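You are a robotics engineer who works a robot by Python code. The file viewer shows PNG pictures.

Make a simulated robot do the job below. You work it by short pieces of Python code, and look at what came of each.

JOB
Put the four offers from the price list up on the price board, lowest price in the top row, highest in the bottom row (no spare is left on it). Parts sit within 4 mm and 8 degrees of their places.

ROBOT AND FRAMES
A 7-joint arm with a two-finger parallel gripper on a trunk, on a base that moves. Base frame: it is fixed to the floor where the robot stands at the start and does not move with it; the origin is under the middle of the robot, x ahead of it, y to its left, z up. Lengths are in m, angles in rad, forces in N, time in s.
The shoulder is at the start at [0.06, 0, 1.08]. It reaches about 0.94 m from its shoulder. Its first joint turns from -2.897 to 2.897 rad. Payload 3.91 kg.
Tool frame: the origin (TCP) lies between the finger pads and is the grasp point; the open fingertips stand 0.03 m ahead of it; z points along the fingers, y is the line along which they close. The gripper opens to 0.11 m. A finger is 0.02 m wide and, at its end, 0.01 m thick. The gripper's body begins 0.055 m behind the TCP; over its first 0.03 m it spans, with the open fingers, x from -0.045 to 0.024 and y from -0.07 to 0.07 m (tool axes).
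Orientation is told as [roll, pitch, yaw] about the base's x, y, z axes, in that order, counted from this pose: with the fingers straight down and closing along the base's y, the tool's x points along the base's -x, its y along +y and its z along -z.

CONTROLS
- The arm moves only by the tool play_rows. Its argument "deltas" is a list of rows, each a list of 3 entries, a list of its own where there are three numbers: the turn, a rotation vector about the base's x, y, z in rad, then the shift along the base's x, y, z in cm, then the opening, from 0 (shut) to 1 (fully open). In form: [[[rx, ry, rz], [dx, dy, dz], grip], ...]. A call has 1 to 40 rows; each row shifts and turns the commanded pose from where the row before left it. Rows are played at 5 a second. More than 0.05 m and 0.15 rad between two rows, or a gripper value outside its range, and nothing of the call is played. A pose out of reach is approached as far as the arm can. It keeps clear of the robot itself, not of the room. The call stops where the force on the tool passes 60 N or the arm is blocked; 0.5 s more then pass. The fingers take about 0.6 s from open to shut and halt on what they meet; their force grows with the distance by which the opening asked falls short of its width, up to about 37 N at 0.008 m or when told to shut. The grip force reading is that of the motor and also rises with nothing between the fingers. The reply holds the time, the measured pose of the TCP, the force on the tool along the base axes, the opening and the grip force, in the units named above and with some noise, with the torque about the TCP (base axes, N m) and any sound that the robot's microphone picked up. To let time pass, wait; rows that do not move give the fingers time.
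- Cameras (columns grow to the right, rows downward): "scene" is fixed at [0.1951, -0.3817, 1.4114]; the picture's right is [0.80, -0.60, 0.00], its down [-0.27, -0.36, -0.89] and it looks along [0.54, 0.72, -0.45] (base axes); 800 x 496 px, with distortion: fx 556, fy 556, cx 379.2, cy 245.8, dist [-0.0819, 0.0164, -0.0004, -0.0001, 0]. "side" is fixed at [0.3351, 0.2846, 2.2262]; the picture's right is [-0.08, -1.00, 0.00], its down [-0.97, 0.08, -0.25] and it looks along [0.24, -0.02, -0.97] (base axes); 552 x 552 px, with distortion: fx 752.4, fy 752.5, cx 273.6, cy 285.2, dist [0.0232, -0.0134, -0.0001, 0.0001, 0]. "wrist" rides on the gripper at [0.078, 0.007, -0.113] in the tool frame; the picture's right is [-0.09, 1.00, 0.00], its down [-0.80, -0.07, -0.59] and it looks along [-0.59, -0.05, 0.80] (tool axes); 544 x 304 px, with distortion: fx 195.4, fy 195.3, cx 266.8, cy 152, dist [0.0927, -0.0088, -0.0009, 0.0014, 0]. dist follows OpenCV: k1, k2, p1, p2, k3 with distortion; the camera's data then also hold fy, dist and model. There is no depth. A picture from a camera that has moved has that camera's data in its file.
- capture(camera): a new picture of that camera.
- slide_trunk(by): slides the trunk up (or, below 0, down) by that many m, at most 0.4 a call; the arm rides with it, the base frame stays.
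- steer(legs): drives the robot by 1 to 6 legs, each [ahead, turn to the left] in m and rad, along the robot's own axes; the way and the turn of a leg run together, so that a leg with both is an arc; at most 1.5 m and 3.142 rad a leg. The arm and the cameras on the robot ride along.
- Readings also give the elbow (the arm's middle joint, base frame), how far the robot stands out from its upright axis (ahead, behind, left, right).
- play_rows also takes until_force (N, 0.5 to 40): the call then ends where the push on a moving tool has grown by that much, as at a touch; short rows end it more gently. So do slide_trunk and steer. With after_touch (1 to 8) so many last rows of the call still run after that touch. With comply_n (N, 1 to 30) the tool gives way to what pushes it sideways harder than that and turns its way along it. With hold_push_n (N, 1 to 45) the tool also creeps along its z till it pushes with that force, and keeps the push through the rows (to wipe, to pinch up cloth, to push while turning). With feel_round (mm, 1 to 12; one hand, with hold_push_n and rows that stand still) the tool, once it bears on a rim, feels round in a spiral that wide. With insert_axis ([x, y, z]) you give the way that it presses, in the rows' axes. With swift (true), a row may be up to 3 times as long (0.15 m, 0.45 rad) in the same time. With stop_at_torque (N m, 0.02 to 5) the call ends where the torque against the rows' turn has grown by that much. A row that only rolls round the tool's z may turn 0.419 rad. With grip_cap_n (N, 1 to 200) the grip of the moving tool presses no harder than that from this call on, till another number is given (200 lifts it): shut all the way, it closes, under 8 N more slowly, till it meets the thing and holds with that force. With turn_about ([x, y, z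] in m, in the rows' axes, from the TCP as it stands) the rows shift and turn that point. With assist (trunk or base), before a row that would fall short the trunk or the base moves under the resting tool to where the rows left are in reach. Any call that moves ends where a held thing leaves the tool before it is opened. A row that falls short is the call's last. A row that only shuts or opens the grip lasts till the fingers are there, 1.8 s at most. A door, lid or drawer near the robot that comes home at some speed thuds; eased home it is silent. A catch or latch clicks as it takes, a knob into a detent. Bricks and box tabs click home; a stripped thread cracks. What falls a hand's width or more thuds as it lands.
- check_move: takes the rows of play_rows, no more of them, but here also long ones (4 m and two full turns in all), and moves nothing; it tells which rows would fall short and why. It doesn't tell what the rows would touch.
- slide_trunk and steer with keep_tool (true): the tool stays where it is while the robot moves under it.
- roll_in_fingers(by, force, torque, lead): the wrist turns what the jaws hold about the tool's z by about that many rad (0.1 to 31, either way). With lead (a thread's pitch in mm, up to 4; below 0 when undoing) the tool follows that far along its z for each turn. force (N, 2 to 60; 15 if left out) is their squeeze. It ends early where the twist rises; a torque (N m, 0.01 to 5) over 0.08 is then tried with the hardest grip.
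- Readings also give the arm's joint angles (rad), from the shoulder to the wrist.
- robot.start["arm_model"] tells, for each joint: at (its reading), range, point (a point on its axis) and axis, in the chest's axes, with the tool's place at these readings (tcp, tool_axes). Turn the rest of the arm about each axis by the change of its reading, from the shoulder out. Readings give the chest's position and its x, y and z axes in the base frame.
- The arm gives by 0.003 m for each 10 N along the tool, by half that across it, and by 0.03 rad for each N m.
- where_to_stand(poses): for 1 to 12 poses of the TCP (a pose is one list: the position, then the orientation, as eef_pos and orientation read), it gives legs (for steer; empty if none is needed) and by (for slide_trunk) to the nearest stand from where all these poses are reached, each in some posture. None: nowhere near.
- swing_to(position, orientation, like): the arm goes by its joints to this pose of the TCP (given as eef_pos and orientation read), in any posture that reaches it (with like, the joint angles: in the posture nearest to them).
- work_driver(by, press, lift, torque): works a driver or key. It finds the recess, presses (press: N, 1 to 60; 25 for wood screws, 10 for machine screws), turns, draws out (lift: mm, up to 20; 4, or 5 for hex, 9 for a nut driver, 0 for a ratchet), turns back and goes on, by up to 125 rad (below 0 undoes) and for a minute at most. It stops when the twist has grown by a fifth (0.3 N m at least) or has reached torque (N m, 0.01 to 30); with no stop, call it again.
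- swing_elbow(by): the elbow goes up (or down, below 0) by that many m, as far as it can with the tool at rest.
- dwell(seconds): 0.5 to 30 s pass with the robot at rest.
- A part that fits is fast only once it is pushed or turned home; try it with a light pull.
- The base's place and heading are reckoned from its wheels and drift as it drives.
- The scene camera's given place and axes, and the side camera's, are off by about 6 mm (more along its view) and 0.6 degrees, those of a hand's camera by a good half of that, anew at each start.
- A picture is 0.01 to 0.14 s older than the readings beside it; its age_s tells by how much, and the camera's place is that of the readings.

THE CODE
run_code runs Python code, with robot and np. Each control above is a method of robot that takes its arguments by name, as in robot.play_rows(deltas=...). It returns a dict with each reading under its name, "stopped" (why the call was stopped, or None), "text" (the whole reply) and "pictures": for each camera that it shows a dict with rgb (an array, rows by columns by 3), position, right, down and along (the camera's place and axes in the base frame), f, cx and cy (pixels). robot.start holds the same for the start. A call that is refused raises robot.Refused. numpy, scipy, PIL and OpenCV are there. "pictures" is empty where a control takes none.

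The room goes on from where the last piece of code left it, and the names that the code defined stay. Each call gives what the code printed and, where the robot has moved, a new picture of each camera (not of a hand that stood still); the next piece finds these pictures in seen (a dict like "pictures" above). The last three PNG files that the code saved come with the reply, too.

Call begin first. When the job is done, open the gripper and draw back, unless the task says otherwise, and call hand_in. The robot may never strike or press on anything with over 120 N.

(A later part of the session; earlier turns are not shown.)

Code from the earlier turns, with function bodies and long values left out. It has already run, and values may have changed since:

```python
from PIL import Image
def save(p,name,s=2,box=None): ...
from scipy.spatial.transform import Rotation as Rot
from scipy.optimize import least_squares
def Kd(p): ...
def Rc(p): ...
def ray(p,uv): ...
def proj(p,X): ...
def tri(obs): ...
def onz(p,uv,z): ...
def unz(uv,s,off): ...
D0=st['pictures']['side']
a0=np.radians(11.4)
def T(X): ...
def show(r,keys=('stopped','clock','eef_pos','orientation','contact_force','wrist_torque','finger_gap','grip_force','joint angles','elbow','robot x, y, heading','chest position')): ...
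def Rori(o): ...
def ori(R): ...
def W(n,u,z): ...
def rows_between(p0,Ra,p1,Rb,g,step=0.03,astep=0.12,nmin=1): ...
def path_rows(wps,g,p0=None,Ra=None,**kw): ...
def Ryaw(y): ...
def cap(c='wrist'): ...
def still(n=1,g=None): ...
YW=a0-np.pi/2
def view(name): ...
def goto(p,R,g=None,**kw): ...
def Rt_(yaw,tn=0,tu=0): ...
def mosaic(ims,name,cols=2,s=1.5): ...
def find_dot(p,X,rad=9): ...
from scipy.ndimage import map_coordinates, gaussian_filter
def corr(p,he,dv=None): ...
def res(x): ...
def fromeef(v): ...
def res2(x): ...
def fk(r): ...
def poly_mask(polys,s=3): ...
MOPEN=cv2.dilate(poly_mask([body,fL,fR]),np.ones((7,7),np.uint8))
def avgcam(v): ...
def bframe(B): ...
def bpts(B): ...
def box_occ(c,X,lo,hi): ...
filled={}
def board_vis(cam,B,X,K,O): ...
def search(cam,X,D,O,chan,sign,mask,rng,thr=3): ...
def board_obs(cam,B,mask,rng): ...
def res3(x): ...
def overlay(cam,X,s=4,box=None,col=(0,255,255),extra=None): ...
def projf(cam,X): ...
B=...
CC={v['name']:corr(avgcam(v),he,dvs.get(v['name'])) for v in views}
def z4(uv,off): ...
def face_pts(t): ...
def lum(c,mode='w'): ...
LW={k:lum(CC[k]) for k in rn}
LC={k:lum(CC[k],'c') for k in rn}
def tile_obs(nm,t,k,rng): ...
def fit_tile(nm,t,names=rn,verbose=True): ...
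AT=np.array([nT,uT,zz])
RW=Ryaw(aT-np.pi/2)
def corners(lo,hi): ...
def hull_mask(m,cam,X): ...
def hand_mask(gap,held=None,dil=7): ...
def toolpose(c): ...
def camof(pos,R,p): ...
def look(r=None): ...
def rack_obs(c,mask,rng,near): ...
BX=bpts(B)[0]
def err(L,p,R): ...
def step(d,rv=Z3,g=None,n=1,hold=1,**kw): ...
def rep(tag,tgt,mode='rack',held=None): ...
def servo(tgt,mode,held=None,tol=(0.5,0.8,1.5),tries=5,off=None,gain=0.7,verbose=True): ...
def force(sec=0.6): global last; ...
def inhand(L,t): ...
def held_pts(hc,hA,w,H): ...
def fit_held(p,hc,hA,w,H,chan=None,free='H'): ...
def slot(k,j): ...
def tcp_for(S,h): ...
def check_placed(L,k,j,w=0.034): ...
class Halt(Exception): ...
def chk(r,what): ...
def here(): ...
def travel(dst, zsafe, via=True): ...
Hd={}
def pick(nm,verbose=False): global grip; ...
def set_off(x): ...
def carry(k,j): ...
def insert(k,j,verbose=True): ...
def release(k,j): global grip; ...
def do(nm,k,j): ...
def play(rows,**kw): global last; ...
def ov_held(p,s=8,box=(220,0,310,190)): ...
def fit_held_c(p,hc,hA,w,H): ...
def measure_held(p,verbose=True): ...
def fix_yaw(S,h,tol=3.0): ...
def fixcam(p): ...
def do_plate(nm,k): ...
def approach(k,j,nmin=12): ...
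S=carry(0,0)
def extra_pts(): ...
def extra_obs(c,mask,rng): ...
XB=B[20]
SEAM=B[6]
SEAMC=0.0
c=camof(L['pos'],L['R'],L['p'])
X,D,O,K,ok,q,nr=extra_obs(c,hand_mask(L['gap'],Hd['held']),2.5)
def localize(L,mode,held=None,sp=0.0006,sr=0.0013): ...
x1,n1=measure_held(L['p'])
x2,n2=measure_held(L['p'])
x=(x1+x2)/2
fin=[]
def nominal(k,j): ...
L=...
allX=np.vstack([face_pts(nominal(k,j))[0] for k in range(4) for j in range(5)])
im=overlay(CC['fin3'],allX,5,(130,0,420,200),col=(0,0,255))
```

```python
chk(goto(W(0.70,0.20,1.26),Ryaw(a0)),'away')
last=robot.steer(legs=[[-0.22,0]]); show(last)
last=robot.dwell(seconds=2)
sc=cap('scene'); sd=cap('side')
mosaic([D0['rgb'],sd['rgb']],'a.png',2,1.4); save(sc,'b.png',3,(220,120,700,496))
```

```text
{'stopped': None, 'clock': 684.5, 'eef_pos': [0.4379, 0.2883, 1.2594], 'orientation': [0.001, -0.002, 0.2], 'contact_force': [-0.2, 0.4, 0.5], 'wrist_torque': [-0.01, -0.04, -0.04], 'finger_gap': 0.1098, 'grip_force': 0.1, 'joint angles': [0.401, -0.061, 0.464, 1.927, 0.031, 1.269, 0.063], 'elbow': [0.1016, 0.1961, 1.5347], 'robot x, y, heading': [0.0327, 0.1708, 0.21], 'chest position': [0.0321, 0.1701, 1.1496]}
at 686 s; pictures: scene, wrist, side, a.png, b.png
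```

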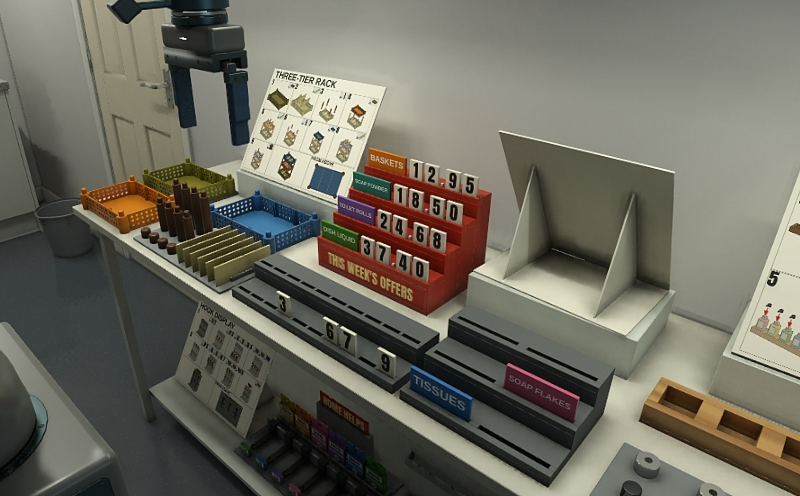

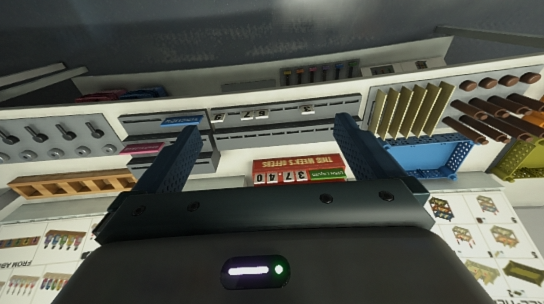

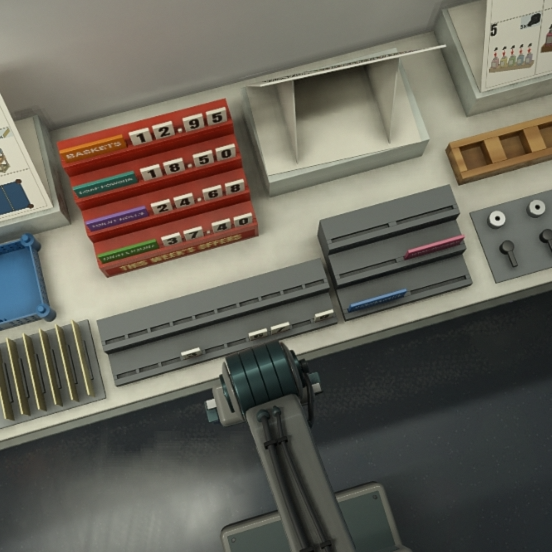

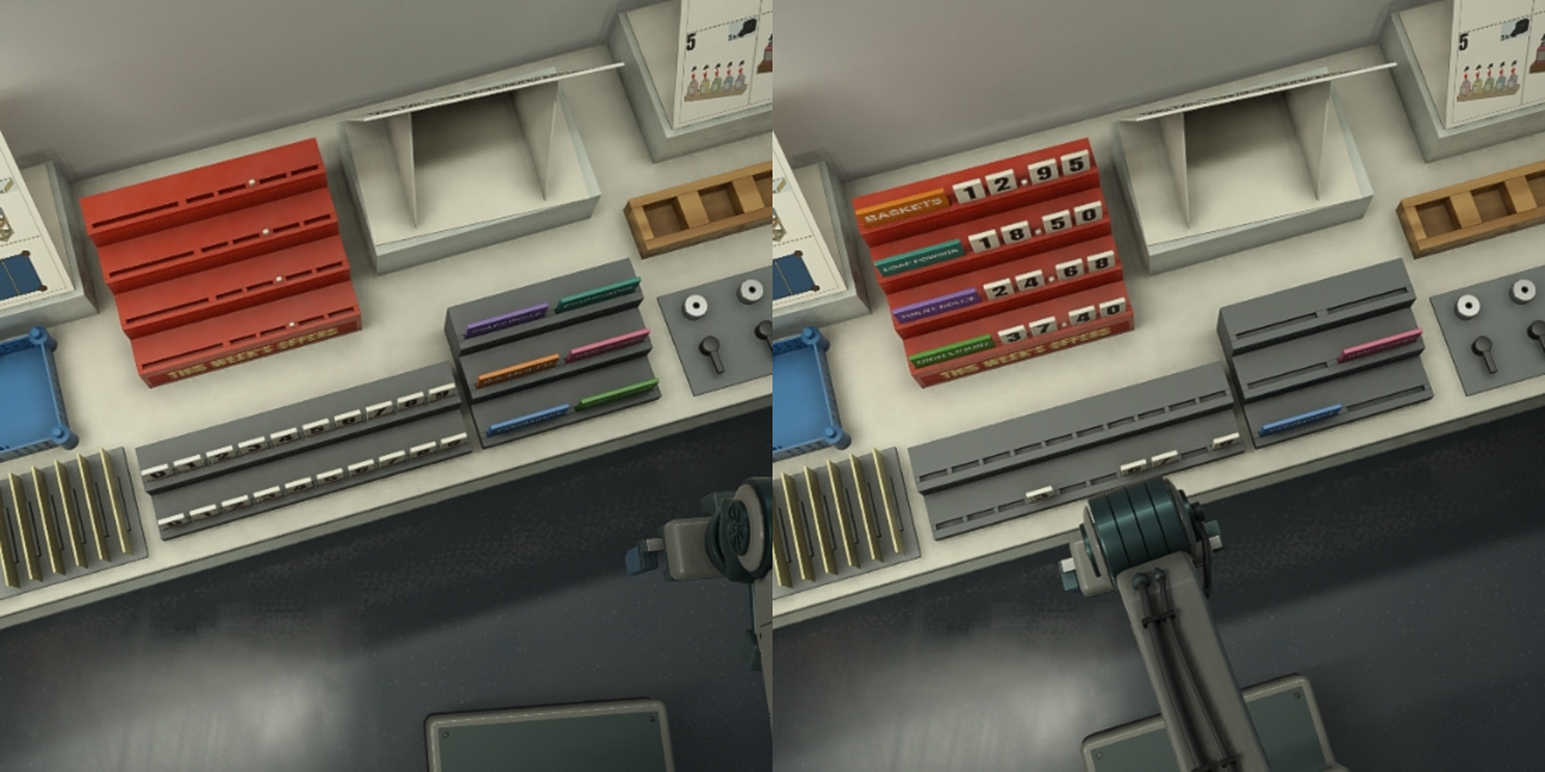

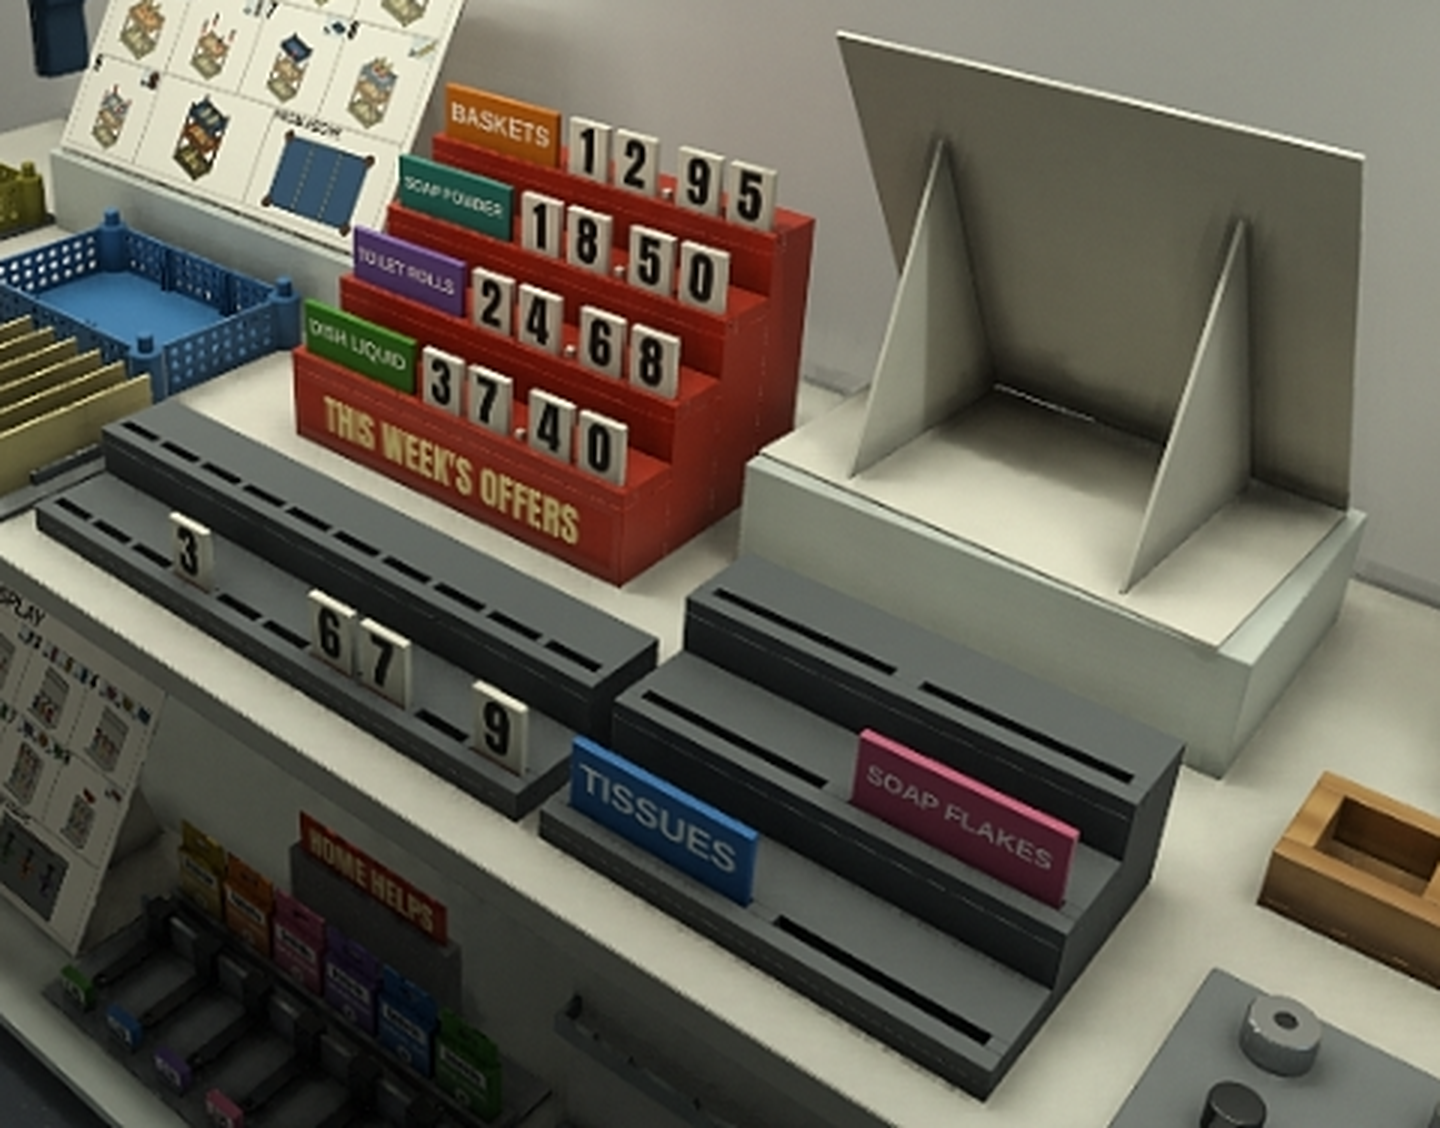

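Request:
hand_in()

```text
Handed in.
```

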